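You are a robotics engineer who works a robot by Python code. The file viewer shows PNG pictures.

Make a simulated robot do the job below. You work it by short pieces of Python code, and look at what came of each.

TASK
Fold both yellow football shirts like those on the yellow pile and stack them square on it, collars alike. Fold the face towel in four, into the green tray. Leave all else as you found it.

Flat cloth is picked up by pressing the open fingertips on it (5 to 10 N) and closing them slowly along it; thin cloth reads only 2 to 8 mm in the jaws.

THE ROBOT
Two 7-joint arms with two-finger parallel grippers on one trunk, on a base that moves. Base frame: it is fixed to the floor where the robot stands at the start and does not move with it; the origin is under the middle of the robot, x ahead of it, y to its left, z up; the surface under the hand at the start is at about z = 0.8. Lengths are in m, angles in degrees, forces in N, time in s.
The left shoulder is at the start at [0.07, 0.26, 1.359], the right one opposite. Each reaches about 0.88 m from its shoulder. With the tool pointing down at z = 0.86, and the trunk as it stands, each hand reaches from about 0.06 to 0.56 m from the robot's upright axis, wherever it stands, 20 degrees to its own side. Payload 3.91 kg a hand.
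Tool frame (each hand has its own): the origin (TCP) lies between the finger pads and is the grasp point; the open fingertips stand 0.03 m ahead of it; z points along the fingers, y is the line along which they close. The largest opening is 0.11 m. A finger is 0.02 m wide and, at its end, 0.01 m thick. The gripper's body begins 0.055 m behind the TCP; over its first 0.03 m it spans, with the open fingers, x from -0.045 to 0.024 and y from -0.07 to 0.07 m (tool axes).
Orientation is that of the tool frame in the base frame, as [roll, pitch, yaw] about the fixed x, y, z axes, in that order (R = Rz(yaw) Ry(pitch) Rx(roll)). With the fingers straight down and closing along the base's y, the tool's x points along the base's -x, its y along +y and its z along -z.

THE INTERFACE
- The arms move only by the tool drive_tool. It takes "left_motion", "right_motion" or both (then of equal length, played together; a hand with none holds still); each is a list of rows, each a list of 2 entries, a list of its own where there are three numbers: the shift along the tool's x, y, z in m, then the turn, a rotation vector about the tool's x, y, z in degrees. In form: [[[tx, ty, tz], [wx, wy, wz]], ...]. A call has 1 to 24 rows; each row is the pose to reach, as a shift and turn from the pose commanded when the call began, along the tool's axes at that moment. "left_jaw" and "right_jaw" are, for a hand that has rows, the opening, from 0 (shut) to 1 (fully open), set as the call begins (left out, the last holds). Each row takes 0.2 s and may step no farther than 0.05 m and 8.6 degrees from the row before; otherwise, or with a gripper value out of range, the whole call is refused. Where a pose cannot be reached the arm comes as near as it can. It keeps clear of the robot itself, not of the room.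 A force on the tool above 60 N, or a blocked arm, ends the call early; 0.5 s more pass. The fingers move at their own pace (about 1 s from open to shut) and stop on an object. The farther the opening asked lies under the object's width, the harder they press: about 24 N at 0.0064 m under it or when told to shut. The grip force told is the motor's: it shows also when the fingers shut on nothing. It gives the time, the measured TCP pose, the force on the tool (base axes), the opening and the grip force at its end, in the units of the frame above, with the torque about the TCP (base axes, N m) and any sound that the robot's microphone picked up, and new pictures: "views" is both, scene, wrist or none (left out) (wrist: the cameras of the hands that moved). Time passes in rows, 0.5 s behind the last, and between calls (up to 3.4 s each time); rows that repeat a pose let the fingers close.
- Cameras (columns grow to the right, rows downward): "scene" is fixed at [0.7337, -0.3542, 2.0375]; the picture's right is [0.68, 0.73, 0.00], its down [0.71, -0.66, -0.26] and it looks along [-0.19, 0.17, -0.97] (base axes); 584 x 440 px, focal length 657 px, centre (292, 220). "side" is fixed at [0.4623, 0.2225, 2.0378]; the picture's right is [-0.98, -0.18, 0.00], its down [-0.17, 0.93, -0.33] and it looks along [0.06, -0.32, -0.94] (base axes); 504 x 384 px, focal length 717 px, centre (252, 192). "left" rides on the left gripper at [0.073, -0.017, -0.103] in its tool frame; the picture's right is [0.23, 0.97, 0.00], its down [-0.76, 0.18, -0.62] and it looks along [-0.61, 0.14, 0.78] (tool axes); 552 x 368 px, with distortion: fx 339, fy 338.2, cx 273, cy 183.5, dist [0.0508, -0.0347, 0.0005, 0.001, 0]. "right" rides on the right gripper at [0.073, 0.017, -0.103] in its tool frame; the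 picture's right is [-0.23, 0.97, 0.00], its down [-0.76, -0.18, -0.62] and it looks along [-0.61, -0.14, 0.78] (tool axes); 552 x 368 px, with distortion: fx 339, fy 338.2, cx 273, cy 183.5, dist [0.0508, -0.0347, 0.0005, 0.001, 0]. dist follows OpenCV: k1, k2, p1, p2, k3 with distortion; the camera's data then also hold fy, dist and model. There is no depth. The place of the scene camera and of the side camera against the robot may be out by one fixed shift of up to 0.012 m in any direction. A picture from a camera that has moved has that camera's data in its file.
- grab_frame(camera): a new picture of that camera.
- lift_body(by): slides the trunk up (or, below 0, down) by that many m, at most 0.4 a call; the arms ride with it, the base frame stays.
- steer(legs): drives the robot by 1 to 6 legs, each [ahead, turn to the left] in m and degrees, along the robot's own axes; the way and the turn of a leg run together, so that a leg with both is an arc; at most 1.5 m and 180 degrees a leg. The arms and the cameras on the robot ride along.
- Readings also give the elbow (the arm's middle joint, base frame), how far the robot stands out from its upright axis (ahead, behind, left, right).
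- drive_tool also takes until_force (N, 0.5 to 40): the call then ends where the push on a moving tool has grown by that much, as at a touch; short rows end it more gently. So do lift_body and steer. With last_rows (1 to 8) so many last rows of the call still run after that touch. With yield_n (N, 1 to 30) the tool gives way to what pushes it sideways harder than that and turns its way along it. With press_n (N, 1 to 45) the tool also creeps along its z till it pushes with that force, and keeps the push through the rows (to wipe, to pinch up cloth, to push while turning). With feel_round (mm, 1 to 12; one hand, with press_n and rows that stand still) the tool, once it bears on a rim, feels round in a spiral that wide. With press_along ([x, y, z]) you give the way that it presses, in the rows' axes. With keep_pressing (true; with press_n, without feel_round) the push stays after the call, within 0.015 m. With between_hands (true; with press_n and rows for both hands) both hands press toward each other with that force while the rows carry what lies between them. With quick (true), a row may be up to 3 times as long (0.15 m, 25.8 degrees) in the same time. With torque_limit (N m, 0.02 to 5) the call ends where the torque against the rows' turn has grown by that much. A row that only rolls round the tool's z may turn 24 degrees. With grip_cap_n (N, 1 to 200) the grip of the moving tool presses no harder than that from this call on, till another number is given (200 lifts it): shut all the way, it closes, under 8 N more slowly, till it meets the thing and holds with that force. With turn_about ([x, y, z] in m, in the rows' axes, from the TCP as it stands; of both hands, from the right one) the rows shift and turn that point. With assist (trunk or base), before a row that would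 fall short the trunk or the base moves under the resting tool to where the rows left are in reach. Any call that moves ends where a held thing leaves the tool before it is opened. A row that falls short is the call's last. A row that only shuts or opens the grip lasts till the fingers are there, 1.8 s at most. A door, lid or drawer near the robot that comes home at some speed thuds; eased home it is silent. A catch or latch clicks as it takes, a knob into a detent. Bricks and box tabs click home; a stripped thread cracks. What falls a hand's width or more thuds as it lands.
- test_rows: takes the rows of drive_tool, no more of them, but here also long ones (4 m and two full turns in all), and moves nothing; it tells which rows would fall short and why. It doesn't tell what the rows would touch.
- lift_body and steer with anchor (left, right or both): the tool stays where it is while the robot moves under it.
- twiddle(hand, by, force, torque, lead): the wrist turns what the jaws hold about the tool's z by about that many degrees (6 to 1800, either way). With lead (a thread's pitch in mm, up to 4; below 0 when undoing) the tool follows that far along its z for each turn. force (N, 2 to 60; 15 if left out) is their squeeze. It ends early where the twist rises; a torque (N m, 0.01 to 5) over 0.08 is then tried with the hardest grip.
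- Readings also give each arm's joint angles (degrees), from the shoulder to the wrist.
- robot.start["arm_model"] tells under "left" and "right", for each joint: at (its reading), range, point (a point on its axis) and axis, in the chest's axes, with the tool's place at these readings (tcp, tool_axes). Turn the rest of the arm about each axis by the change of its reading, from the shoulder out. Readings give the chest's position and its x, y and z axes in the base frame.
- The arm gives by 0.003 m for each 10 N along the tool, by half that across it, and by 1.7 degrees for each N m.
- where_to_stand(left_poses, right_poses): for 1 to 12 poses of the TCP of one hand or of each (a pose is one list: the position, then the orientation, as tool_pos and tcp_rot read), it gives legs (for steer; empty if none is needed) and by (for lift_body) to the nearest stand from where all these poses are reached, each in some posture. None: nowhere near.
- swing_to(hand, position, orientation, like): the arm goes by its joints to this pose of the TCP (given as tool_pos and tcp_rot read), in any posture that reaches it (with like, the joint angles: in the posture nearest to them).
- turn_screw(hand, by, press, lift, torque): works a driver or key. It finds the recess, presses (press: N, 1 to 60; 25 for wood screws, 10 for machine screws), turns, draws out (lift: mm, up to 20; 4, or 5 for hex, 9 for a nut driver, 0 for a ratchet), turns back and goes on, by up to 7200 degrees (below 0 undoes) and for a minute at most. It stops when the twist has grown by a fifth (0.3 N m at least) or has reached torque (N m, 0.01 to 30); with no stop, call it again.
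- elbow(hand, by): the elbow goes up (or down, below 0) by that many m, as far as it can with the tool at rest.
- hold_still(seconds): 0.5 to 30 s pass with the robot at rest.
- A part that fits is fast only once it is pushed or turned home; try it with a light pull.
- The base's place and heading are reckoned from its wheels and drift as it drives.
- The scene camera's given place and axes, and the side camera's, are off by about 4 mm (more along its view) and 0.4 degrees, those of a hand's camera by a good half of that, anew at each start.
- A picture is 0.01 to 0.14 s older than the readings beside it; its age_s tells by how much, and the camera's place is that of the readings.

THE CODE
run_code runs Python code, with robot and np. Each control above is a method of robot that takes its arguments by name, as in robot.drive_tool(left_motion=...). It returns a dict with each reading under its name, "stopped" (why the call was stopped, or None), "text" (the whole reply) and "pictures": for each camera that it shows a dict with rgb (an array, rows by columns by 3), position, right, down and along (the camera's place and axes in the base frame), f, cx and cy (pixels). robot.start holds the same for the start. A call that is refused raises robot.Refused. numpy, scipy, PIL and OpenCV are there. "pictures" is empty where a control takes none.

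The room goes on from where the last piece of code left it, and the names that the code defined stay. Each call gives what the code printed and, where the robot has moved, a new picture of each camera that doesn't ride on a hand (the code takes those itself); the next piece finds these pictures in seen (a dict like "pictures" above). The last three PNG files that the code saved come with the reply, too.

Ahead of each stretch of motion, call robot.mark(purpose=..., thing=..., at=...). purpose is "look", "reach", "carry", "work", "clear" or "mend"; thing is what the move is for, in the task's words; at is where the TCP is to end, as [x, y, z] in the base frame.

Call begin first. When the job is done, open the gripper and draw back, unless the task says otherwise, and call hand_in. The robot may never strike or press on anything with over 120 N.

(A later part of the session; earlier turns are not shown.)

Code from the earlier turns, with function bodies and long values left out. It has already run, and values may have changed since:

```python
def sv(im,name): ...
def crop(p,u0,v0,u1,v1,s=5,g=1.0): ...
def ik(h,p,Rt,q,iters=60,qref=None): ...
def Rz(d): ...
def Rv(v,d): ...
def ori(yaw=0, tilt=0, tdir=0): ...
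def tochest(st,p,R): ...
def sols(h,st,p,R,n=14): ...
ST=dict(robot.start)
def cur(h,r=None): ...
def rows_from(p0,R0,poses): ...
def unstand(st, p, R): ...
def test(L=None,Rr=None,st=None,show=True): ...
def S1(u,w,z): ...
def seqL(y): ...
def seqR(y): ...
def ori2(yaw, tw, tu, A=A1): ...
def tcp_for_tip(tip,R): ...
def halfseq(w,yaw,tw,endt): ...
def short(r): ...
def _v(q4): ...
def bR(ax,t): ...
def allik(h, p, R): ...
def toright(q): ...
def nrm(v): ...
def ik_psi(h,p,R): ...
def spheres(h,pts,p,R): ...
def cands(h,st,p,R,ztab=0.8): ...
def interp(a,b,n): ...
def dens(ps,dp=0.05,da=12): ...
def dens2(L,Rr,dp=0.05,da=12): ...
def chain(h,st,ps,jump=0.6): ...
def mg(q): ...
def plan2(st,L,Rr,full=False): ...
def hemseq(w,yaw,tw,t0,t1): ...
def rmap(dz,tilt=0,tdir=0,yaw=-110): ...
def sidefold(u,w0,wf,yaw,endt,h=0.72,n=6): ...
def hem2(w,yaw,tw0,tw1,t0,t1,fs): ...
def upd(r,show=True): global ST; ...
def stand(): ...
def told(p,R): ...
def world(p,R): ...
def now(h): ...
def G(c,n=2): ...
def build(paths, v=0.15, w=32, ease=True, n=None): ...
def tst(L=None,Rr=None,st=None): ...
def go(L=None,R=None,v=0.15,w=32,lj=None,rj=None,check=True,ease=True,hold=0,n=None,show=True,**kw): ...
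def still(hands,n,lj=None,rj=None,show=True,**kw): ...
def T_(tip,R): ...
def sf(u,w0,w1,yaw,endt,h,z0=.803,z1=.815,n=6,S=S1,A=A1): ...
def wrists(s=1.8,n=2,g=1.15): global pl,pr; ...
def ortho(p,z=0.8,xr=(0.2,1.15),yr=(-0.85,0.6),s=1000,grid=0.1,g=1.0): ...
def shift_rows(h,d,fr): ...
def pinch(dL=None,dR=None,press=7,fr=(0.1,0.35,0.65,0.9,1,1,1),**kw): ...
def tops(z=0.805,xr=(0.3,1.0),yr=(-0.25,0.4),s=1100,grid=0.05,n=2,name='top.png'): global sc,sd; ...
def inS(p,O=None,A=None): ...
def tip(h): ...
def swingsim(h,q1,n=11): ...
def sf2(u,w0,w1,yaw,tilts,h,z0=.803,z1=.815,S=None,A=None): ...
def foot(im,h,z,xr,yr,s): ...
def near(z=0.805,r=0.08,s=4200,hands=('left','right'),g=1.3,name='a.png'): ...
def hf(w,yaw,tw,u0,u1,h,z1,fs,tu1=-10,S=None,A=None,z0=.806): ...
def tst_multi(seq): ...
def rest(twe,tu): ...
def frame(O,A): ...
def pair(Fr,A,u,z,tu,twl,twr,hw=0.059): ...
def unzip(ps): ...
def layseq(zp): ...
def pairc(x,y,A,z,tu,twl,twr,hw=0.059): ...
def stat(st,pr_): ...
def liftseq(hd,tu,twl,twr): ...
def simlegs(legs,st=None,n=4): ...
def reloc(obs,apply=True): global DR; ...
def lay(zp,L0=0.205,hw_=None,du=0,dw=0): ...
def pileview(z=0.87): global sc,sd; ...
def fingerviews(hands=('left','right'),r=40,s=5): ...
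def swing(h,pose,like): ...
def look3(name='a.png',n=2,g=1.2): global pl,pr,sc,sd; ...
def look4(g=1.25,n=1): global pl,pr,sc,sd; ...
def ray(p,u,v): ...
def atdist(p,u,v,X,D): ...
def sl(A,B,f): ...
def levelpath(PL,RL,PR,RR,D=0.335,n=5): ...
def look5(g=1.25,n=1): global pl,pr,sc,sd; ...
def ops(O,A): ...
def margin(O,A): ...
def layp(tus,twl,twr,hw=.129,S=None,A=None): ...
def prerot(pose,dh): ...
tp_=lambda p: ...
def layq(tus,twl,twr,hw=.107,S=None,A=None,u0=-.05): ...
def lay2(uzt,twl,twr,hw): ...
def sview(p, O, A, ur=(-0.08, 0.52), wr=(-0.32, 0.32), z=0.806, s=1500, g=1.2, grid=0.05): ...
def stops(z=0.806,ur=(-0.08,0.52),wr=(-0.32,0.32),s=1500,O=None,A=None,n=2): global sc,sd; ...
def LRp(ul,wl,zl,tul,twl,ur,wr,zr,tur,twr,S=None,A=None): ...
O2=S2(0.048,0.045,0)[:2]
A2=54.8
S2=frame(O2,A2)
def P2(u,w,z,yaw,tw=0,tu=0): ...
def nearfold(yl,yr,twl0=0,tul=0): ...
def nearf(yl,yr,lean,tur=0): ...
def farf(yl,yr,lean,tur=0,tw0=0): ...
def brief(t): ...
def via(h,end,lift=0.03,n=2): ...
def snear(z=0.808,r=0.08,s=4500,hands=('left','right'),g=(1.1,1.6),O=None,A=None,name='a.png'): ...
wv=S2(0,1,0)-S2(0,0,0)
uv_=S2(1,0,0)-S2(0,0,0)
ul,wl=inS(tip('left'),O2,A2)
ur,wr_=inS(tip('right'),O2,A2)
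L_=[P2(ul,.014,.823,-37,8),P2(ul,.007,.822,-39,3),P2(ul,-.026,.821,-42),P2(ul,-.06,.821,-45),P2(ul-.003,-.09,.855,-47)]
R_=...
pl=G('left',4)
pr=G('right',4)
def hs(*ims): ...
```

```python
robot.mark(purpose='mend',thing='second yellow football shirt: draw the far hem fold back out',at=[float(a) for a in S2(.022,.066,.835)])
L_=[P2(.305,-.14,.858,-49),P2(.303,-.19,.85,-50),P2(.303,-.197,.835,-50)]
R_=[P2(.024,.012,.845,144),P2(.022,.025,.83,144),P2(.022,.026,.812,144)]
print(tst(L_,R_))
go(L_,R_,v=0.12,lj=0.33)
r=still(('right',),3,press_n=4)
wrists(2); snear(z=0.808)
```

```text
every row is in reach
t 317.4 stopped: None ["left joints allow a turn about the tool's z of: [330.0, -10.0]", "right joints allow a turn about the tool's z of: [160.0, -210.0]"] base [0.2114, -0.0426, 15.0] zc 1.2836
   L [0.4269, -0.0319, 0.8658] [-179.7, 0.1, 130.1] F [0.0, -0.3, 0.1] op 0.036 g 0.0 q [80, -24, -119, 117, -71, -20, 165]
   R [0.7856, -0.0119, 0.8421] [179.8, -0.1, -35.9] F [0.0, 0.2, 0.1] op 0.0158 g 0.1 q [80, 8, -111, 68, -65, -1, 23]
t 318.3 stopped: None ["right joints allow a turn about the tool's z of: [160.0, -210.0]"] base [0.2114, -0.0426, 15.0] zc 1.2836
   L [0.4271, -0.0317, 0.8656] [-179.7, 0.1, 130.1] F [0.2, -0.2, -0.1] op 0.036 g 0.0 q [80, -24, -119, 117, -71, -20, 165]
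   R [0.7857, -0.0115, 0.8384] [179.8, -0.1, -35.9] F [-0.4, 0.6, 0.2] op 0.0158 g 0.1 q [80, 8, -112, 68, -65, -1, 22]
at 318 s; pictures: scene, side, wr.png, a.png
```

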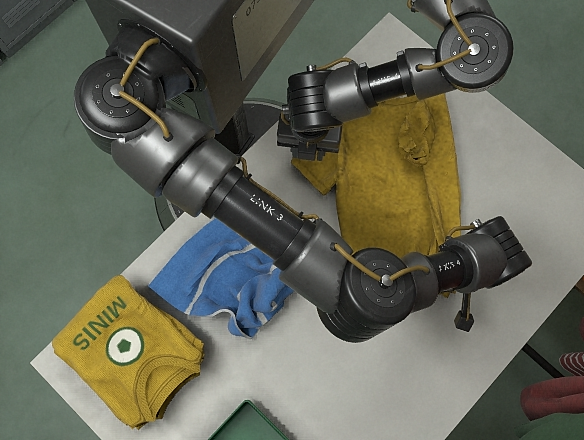

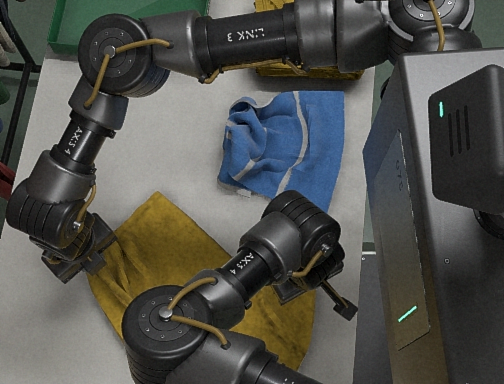

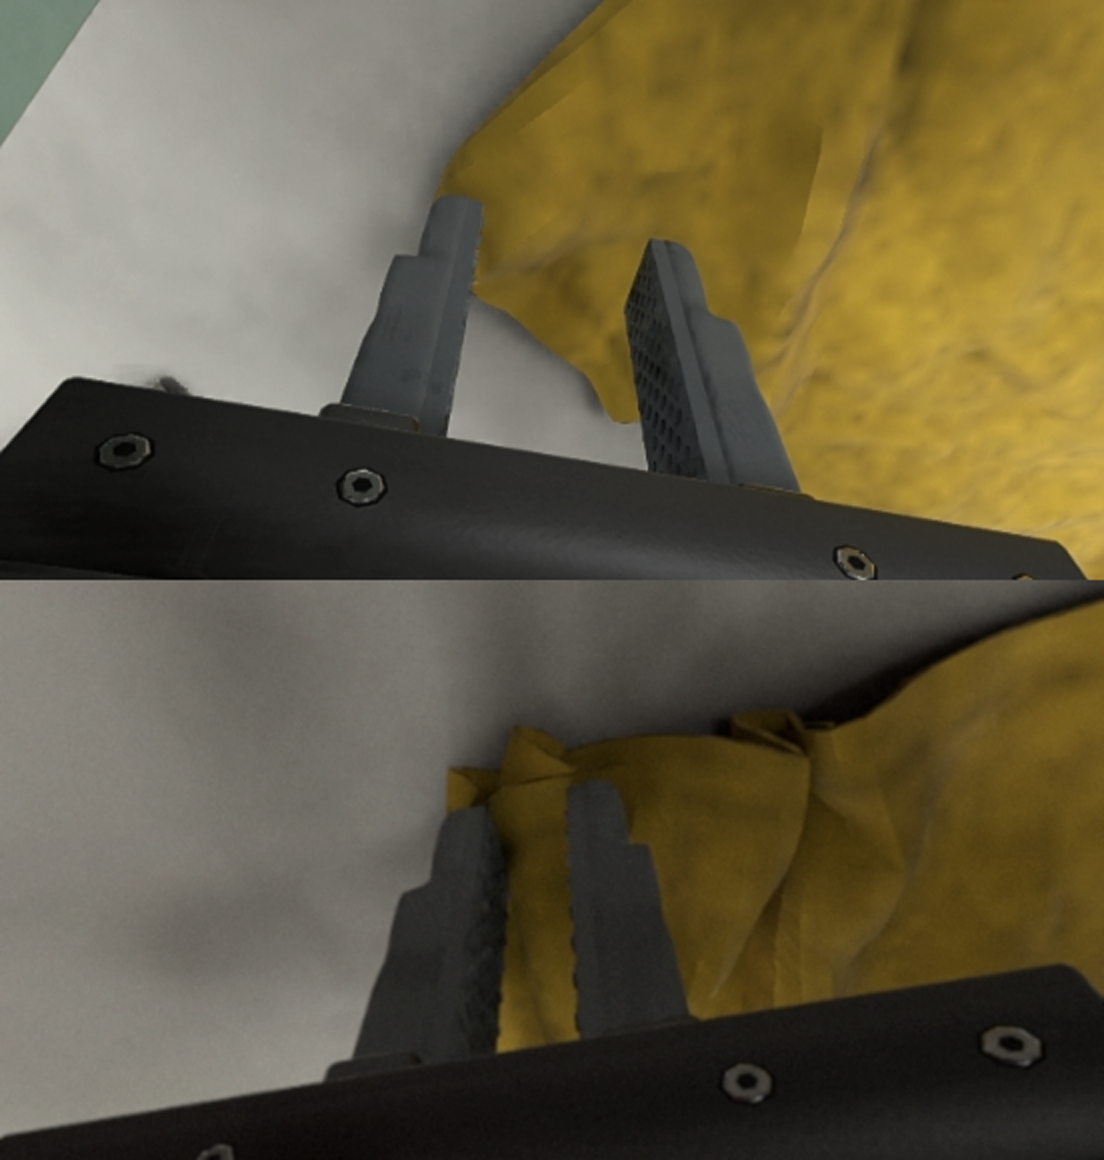

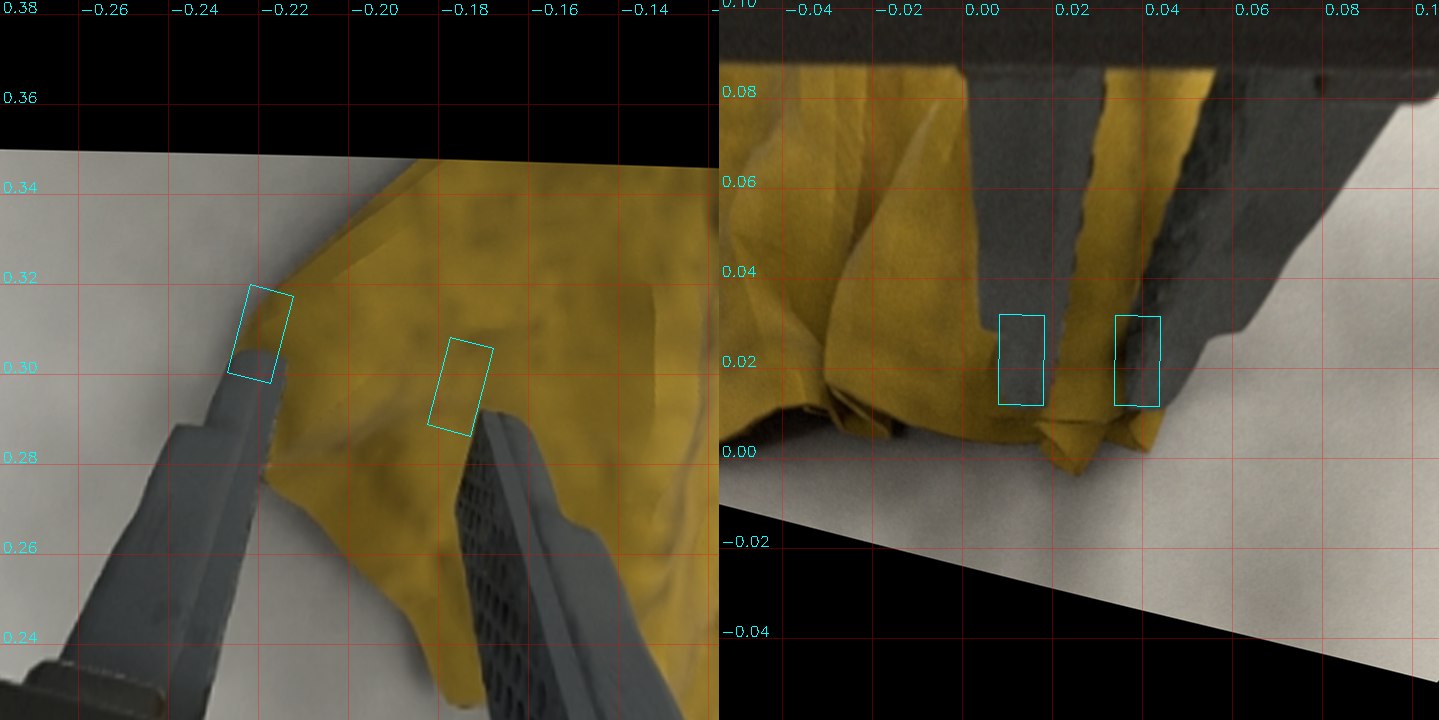

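```python
r=upd(robot.drive_tool(right_motion=shift_rows('right',[0,0,-0.002],(1,1,1)),press_n=5))
r=upd(robot.drive_tool(right_motion=shift_rows('right',0.041*wv,(0.2,0.33,0.5,0.67,0.85,1)),right_jaw=0.32,press_n=4))
wrists(2); stops()
```

```text
t 319.5 stopped: None ["right joints allow a turn about the tool's z of: [160.0, -210.0]"] base [0.2114, -0.0426, 15.0] zc 1.2836
   L [0.4266, -0.0318, 0.8656] [-179.7, 0.1, 130.1] F [0.3, -0.1, -0.3] op 0.036 g 0.0 q [80, -24, -119, 117, -71, -20, 165]
   R [0.7856, -0.0116, 0.8353] [-180.0, -0.2, -36.0] F [-0.5, 0.1, 4.6] op 0.0149 g 0.0 q [79, 8, -112, 68, -65, -1, 22]
t 321.1 stopped: None ["right joints allow a turn about the tool's z of: [180.0, -210.0]"] base [0.2114, -0.0426, 15.0] zc 1.2836
   L [0.4268, -0.0316, 0.8656] [-179.7, 0.1, 130.1] F [0.1, 0.2, -0.2] op 0.036 g 0.1 q [80, -24, -119, 117, -71, -20, 165]
   R [0.8088, 0.0214, 0.8342] [179.7, -0.2, -36.0] F [-1.1, -0.4, 3.5] op 0.035 g 0.5 q [79, 0, -114, 52, -65, 5, 16]
at 321 s; pictures: scene, side, wr.png, top.png
```

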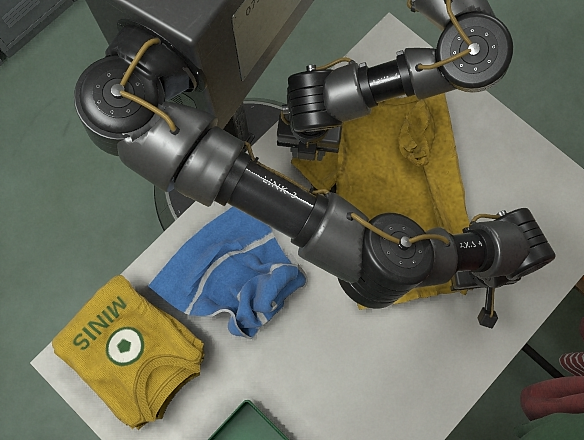

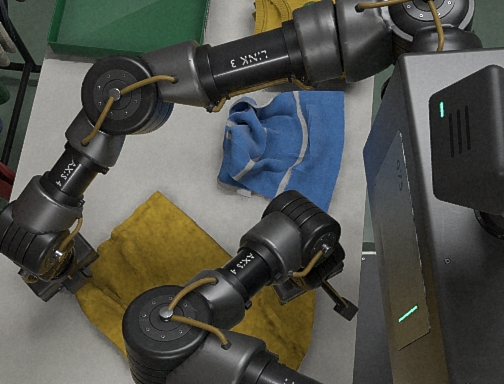

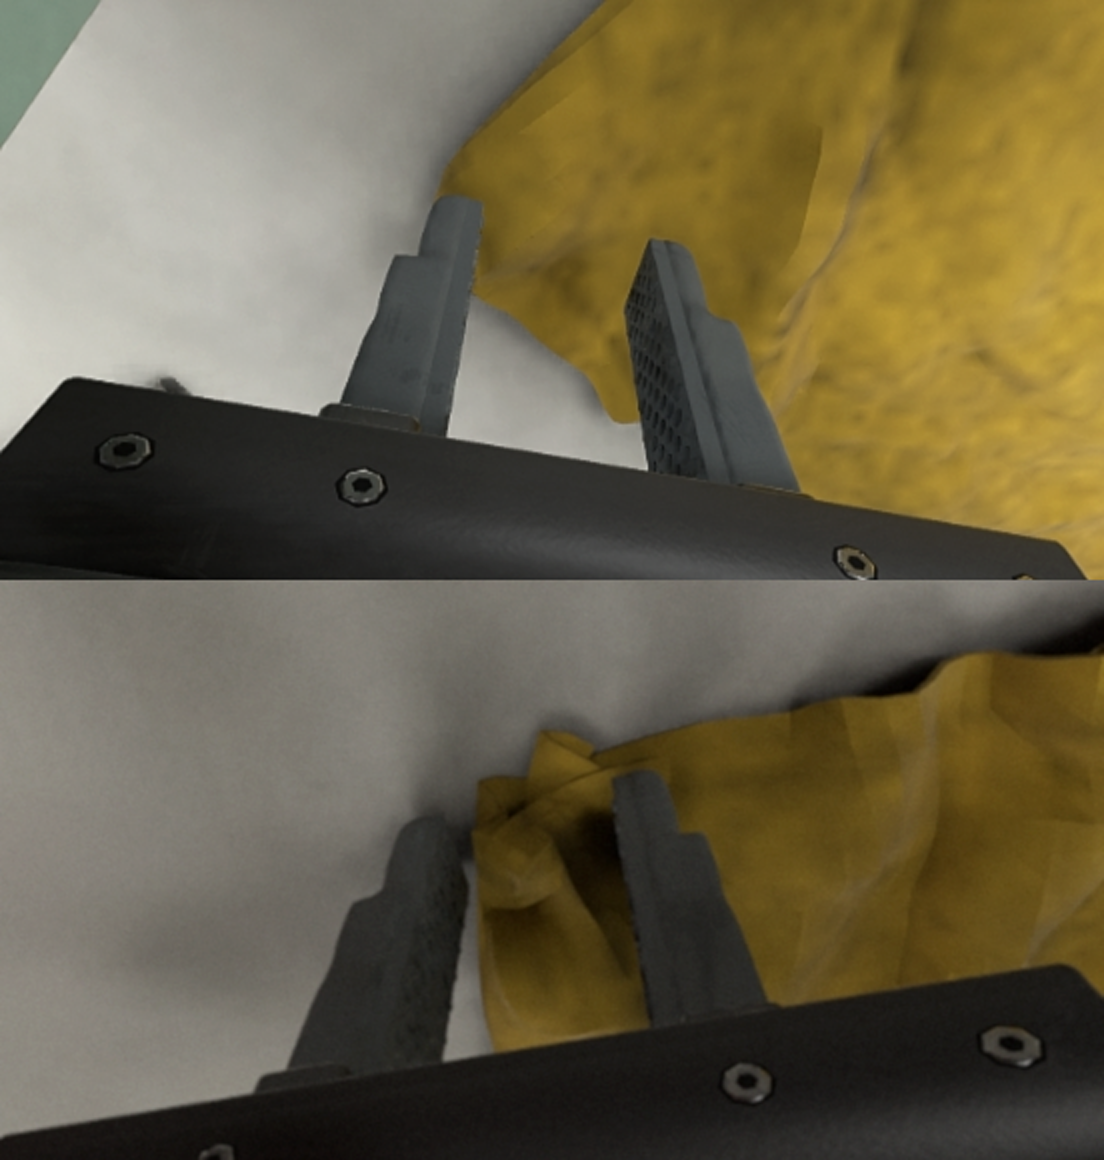

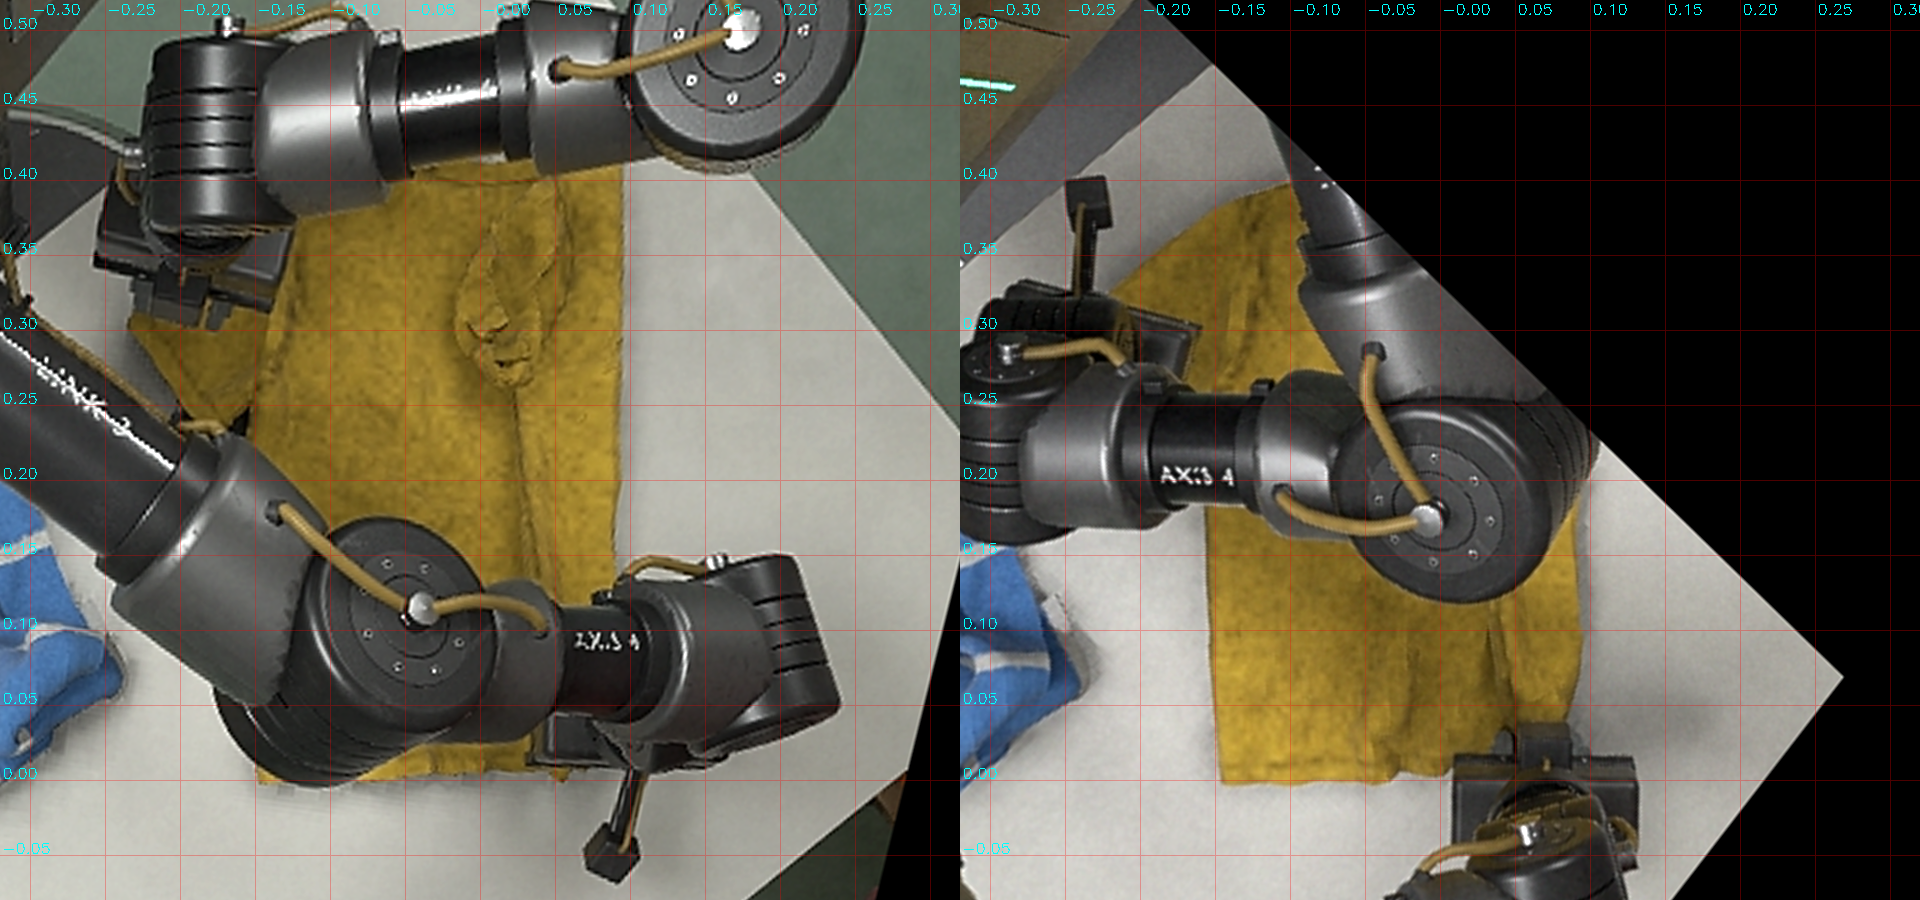

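```python
r=upd(robot.drive_tool(right_motion=shift_rows('right',0.011*wv,(0.5,1)),press_n=4))
robot.mark(purpose='reach',thing='second yellow football shirt: near sleeve and hem corner',at=[float(a) for a in S2(.018,-.12,.835)])
R_=[P2(.022,.076,.83,144),P2(.02,.0,.855,144),P2(.018,-.10,.845,144),P2(.018,-.119,.822,144)]
pL=now('left'); L_=[pL,pL,P2(.302,-.197,.832,-50),P2(.300,-.197,.822,-50)]
go(L_,R_,v=0.16)
wrists(2); snear(z=0.806); stops()
```

```text
t 322.1 stopped: None ["right joints allow a turn about the tool's z of: [330.0, -210.0]"] base [0.2114, -0.0426, 15.0] zc 1.2836
   L [0.4269, -0.0317, 0.8656] [-179.7, 0.1, 130.1] F [0.0, 0.0, -0.4] op 0.036 g 0.1 q [80, -24, -119, 117, -71, -20, 165]
   R [0.8152, 0.0304, 0.8342] [179.7, -0.2, -36.0] F [-0.9, -0.9, 4.0] op 0.035 g 0.7 q [79, -2, -115, 47, -65, 7, 14]
t 324.5 stopped: None ["left joints allow a turn about the tool's z of: [330.0, -10.0]", "right joints allow a turn about the tool's z of: [140.0, -210.0]"] base [0.2114, -0.0426, 15.0] zc 1.2848
   L [0.43, -0.0333, 0.8517] [179.9, 0.0, 130.1] F [-0.1, 0.1, 0.6] op 0.036 g 0.1 q [77, -24, -121, 114, -71, -21, 163]
   R [0.7058, -0.1322, 0.8496] [-179.7, 0.2, -36.0] F [-0.2, 0.6, -0.2] op 0.0347 g 0.1 q [79, 30, -110, 104, -67, -15, 34]
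at 325 s; pictures: scene, side, wr.png, a.png, top.png
```

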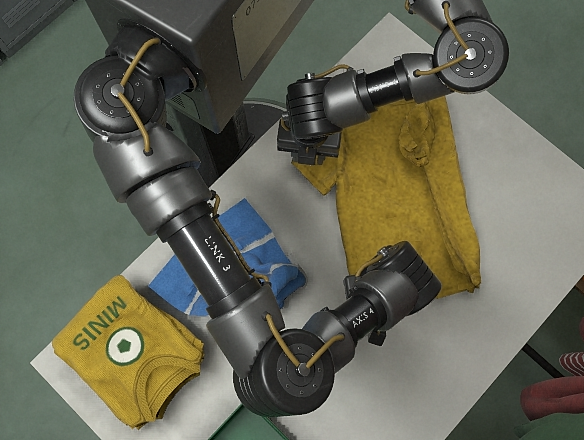

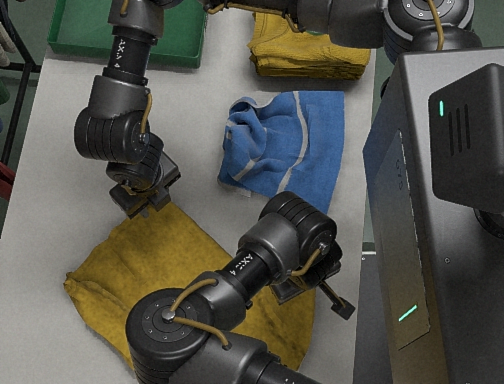

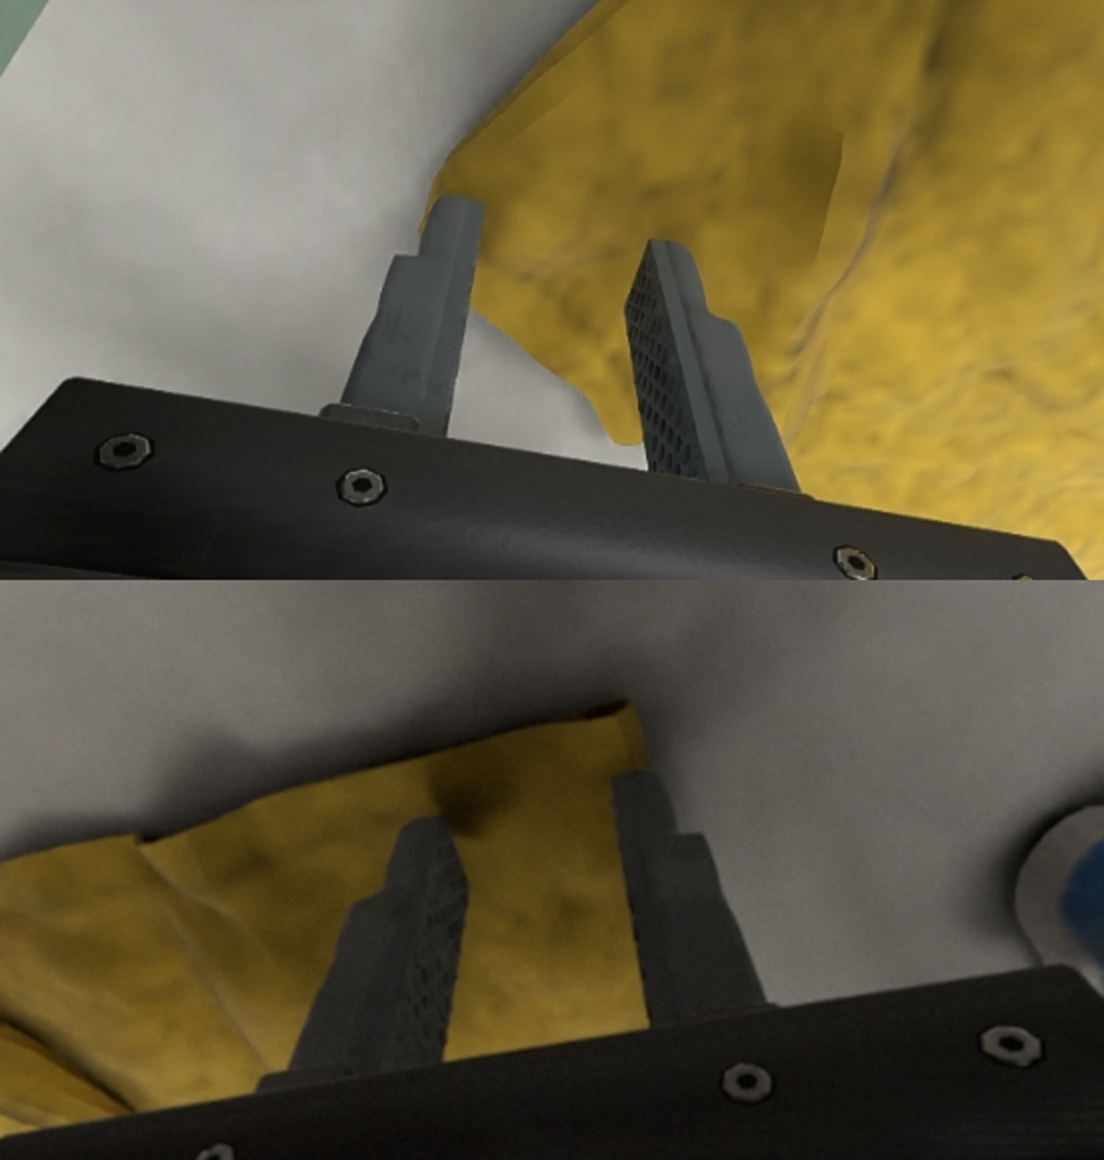

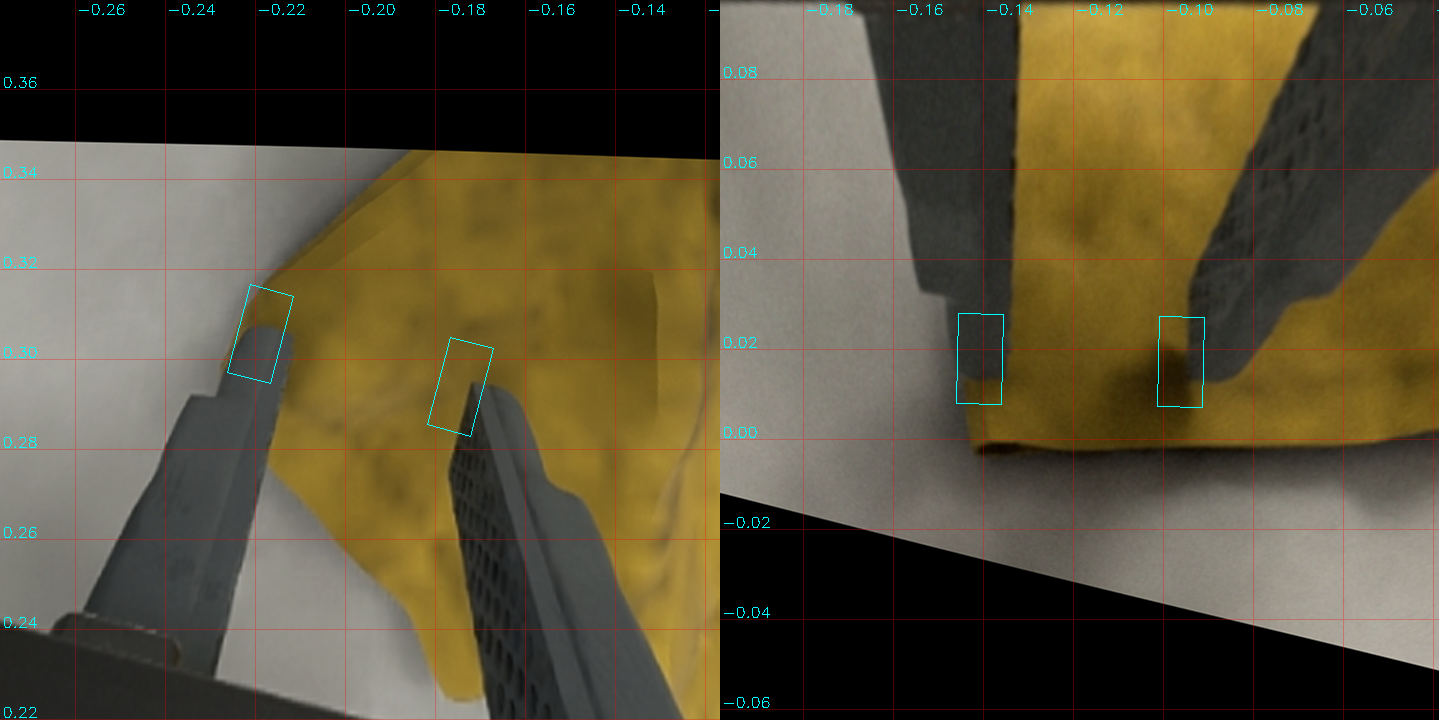

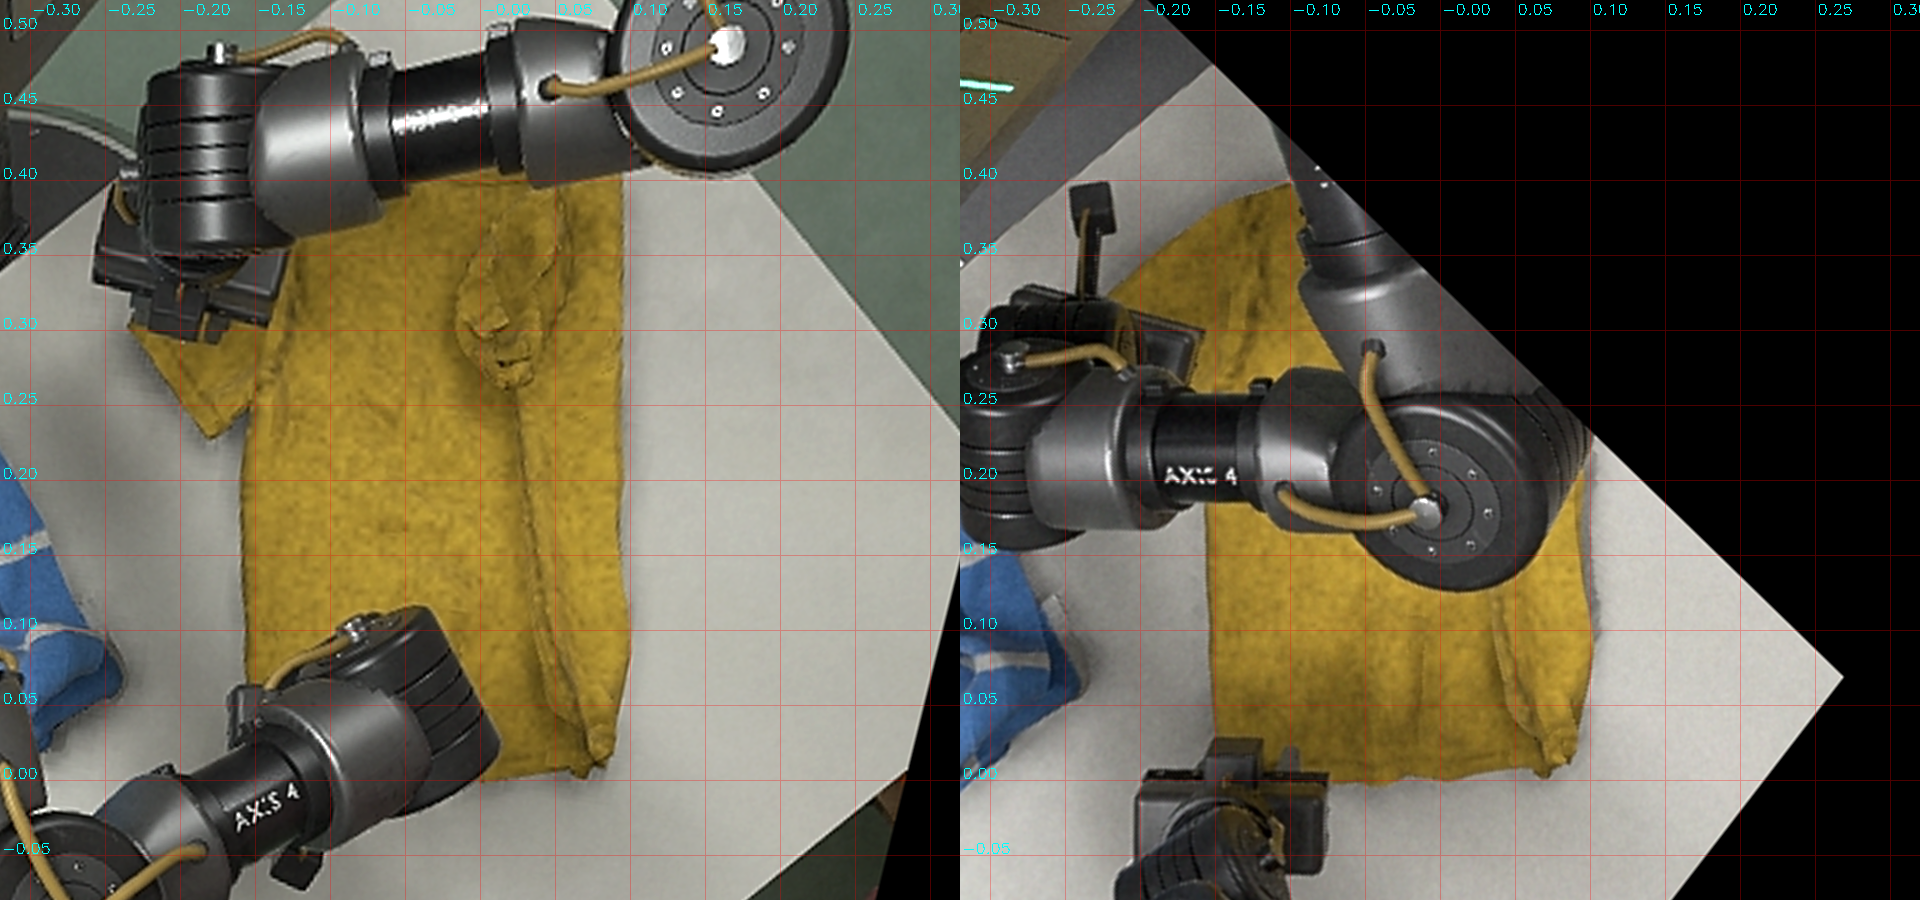

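```python
go([P2(.297,-.195,.806,-50)],[P2(.020,-.117,.806,144)],n=2)
r=still(('left','right'),3,press_n=7)
robot.mark(purpose='work',thing='second yellow football shirt: pinch the near side',at=[float(a) for a in S2(.294,-.182,.833)])
r=pinch(0.013*(0.97*wv-0.24*uv_),0.013*wv,fr=(0.7,1,1,1,1,1,1))
wrists(2); print(inS(tip('left'),O2,A2),inS(tip('right'),O2,A2))
```

```text
t 325.3 stopped: None ["left joints allow a turn about the tool's z of: [330.0, -10.0]", "right joints allow a turn about the tool's z of: [140.0, -210.0]"] base [0.2114, -0.0426, 15.0] zc 1.2848
   L [0.4338, -0.0335, 0.8362] [179.9, -0.5, 129.6] F [-0.1, 0.1, 0.0] op 0.036 g 0.2 q [76, -23, -122, 111, -70, -22, 159]
   R [0.7047, -0.1301, 0.8358] [-179.7, 0.2, -36.0] F [-0.1, 0.6, -0.3] op 0.0347 g 0.1 q [77, 29, -110, 102, -66, -16, 32]
t 326.2 stopped: None ["left joints allow a turn about the tool's z of: [330.0, -10.0]", "right joints allow a turn about the tool's z of: [140.0, -210.0]"] base [0.2114, -0.0426, 15.0] zc 1.2852
   L [0.4331, -0.0335, 0.8326] [179.9, -0.3, 129.6] F [1.6, -0.5, 6.9] op 0.0356 g 0.1 q [75, -23, -123, 111, -70, -22, 158]
   R [0.7049, -0.1299, 0.832] [-179.7, 0.1, -36.0] F [-0.7, -0.5, 7.9] op 0.0347 g 0.2 q [77, 29, -110, 101, -66, -16, 32]
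t 327.9 stopped: None ["left joints allow a turn about the tool's z of: [330.0, -20.0]", "right joints allow a turn about the tool's z of: [140.0, -210.0]"] base [0.2114, -0.0426, 15.0] zc 1.2849
   L [0.4416, -0.0253, 0.8326] [180.0, 0.1, 129.5] F [0.1, -0.6, 7.7] op 0.0053 g 3.4 q [76, -21, -123, 111, -69, -22, 156]
   R [0.7115, -0.1187, 0.8321] [-179.8, -0.1, -35.9] F [0.0, -0.1, 7.5] op 0.0036 g 10.1 q [77, 27, -110, 98, -66, -15, 31]
[ 0.295  -0.1835] [ 0.0206 -0.1041]
at 328 s; pictures: scene, side, wr.png
```

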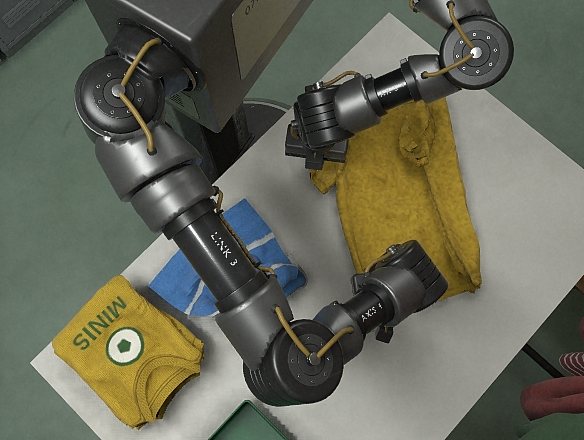

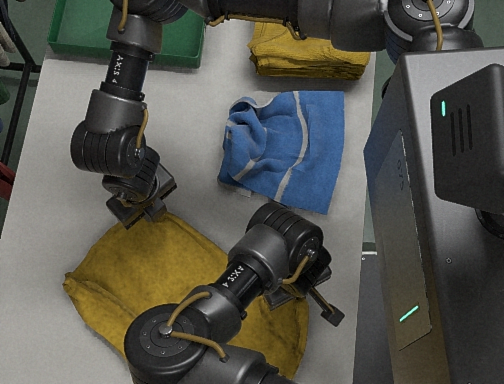

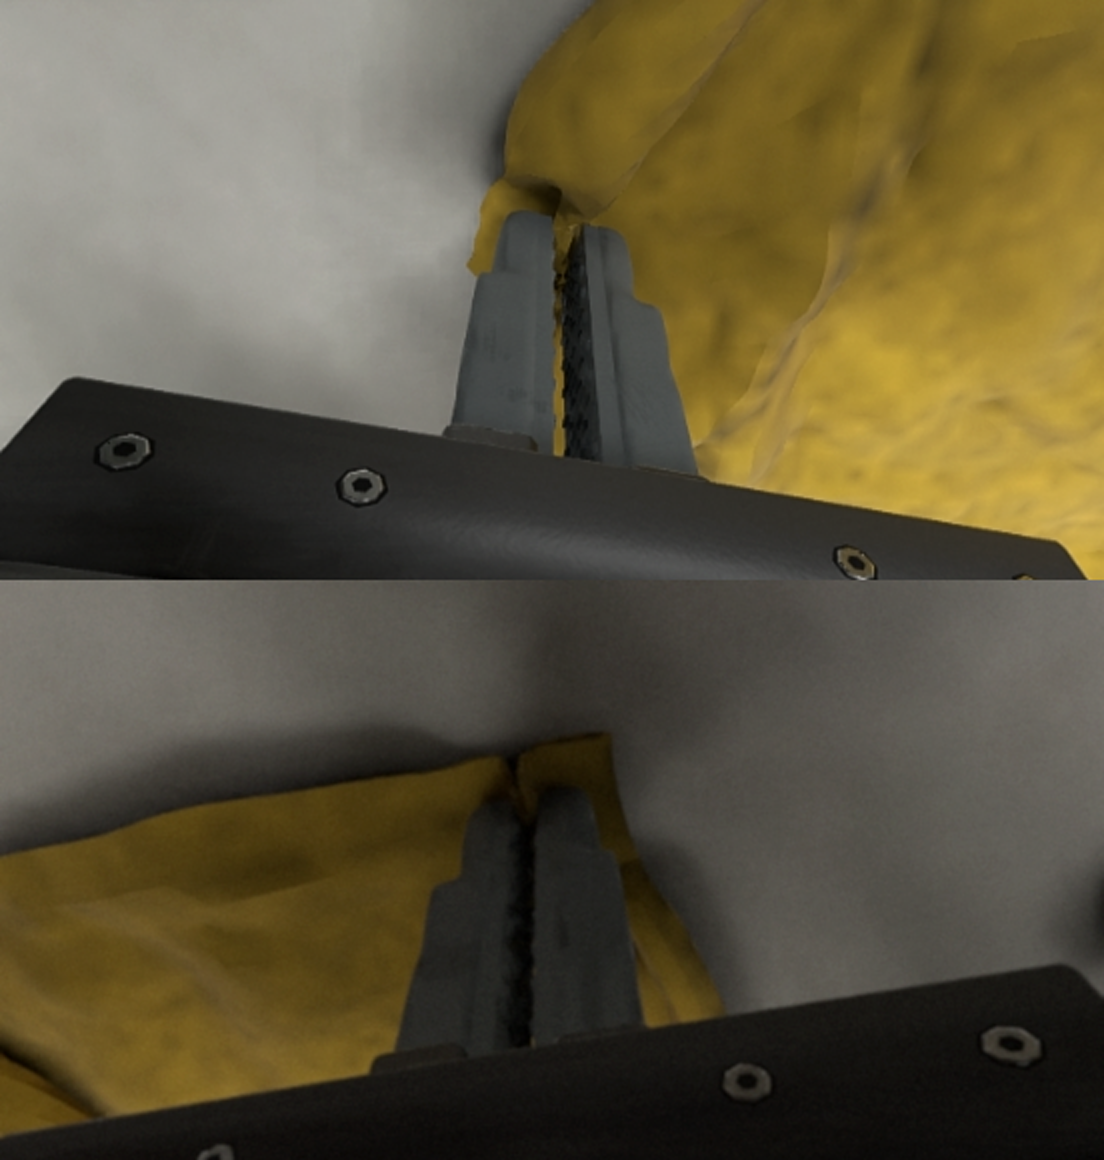

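```python
ul,wl=inS(tip('left'),O2,A2); ur,wr_=inS(tip('right'),O2,A2)
Lf=sf2(ul,wl,0.0,-50,[0,2,2,0,-6,-12],.068,z1=.828,S=S2,A=A2)
for lean in [45,38,32,26]:
    Rf=sf2(ur,wr_,-.063,144,list(-lean*np.array([.15,.35,.55,.75,.9,1])),.018,z1=.816,S=S2,A=A2)
    txt=tst(Lf,Rf); print(lean,brief(txt))
    if txt.startswith('every'): break
r=still(('left','right'),1,lj=0,rj=0,press_n=5)
if txt.startswith('every') and min(ST['right_gripper_force'],ST['left_gripper_force'])>12 and min(ST['right_opening'],ST['left_opening'])>0.002:
    robot.mark(purpose='work',thing='second yellow football shirt: fold the near side in',at=[float(a) for a in Lf[-1][0]])
    go(Lf,Rf,v=0.11)
wrists(2); stops()
```

```text
45 right : row 5, 6 (row 5: joint 3, 5 at its end  0.01/5.0
38 right : row 6 (row 6: joint 3, 5 at its end  0.01/4.0
32 OK
t 328.4 stopped: None ["left joints allow a turn about the tool's z of: [330.0, -10.0]", "right joints allow a turn about the tool's z of: [140.0, -210.0]"] base [0.2114, -0.0426, 15.0] zc 1.2847
   L [0.4417, -0.0253, 0.8326] [180.0, 0.1, 129.5] F [-0.7, -0.6, 7.1] op 0.0053 g 3.2 q [76, -21, -123, 111, -69, -22, 157]
   R [0.7116, -0.1187, 0.8321] [-179.9, -0.1, -35.9] F [-0.4, 0.2, 6.1] op 0.0036 g 9.3 q [77, 27, -110, 99, -66, -15, 31]
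at 329 s; pictures: scene, side, wr.png, top.png
```

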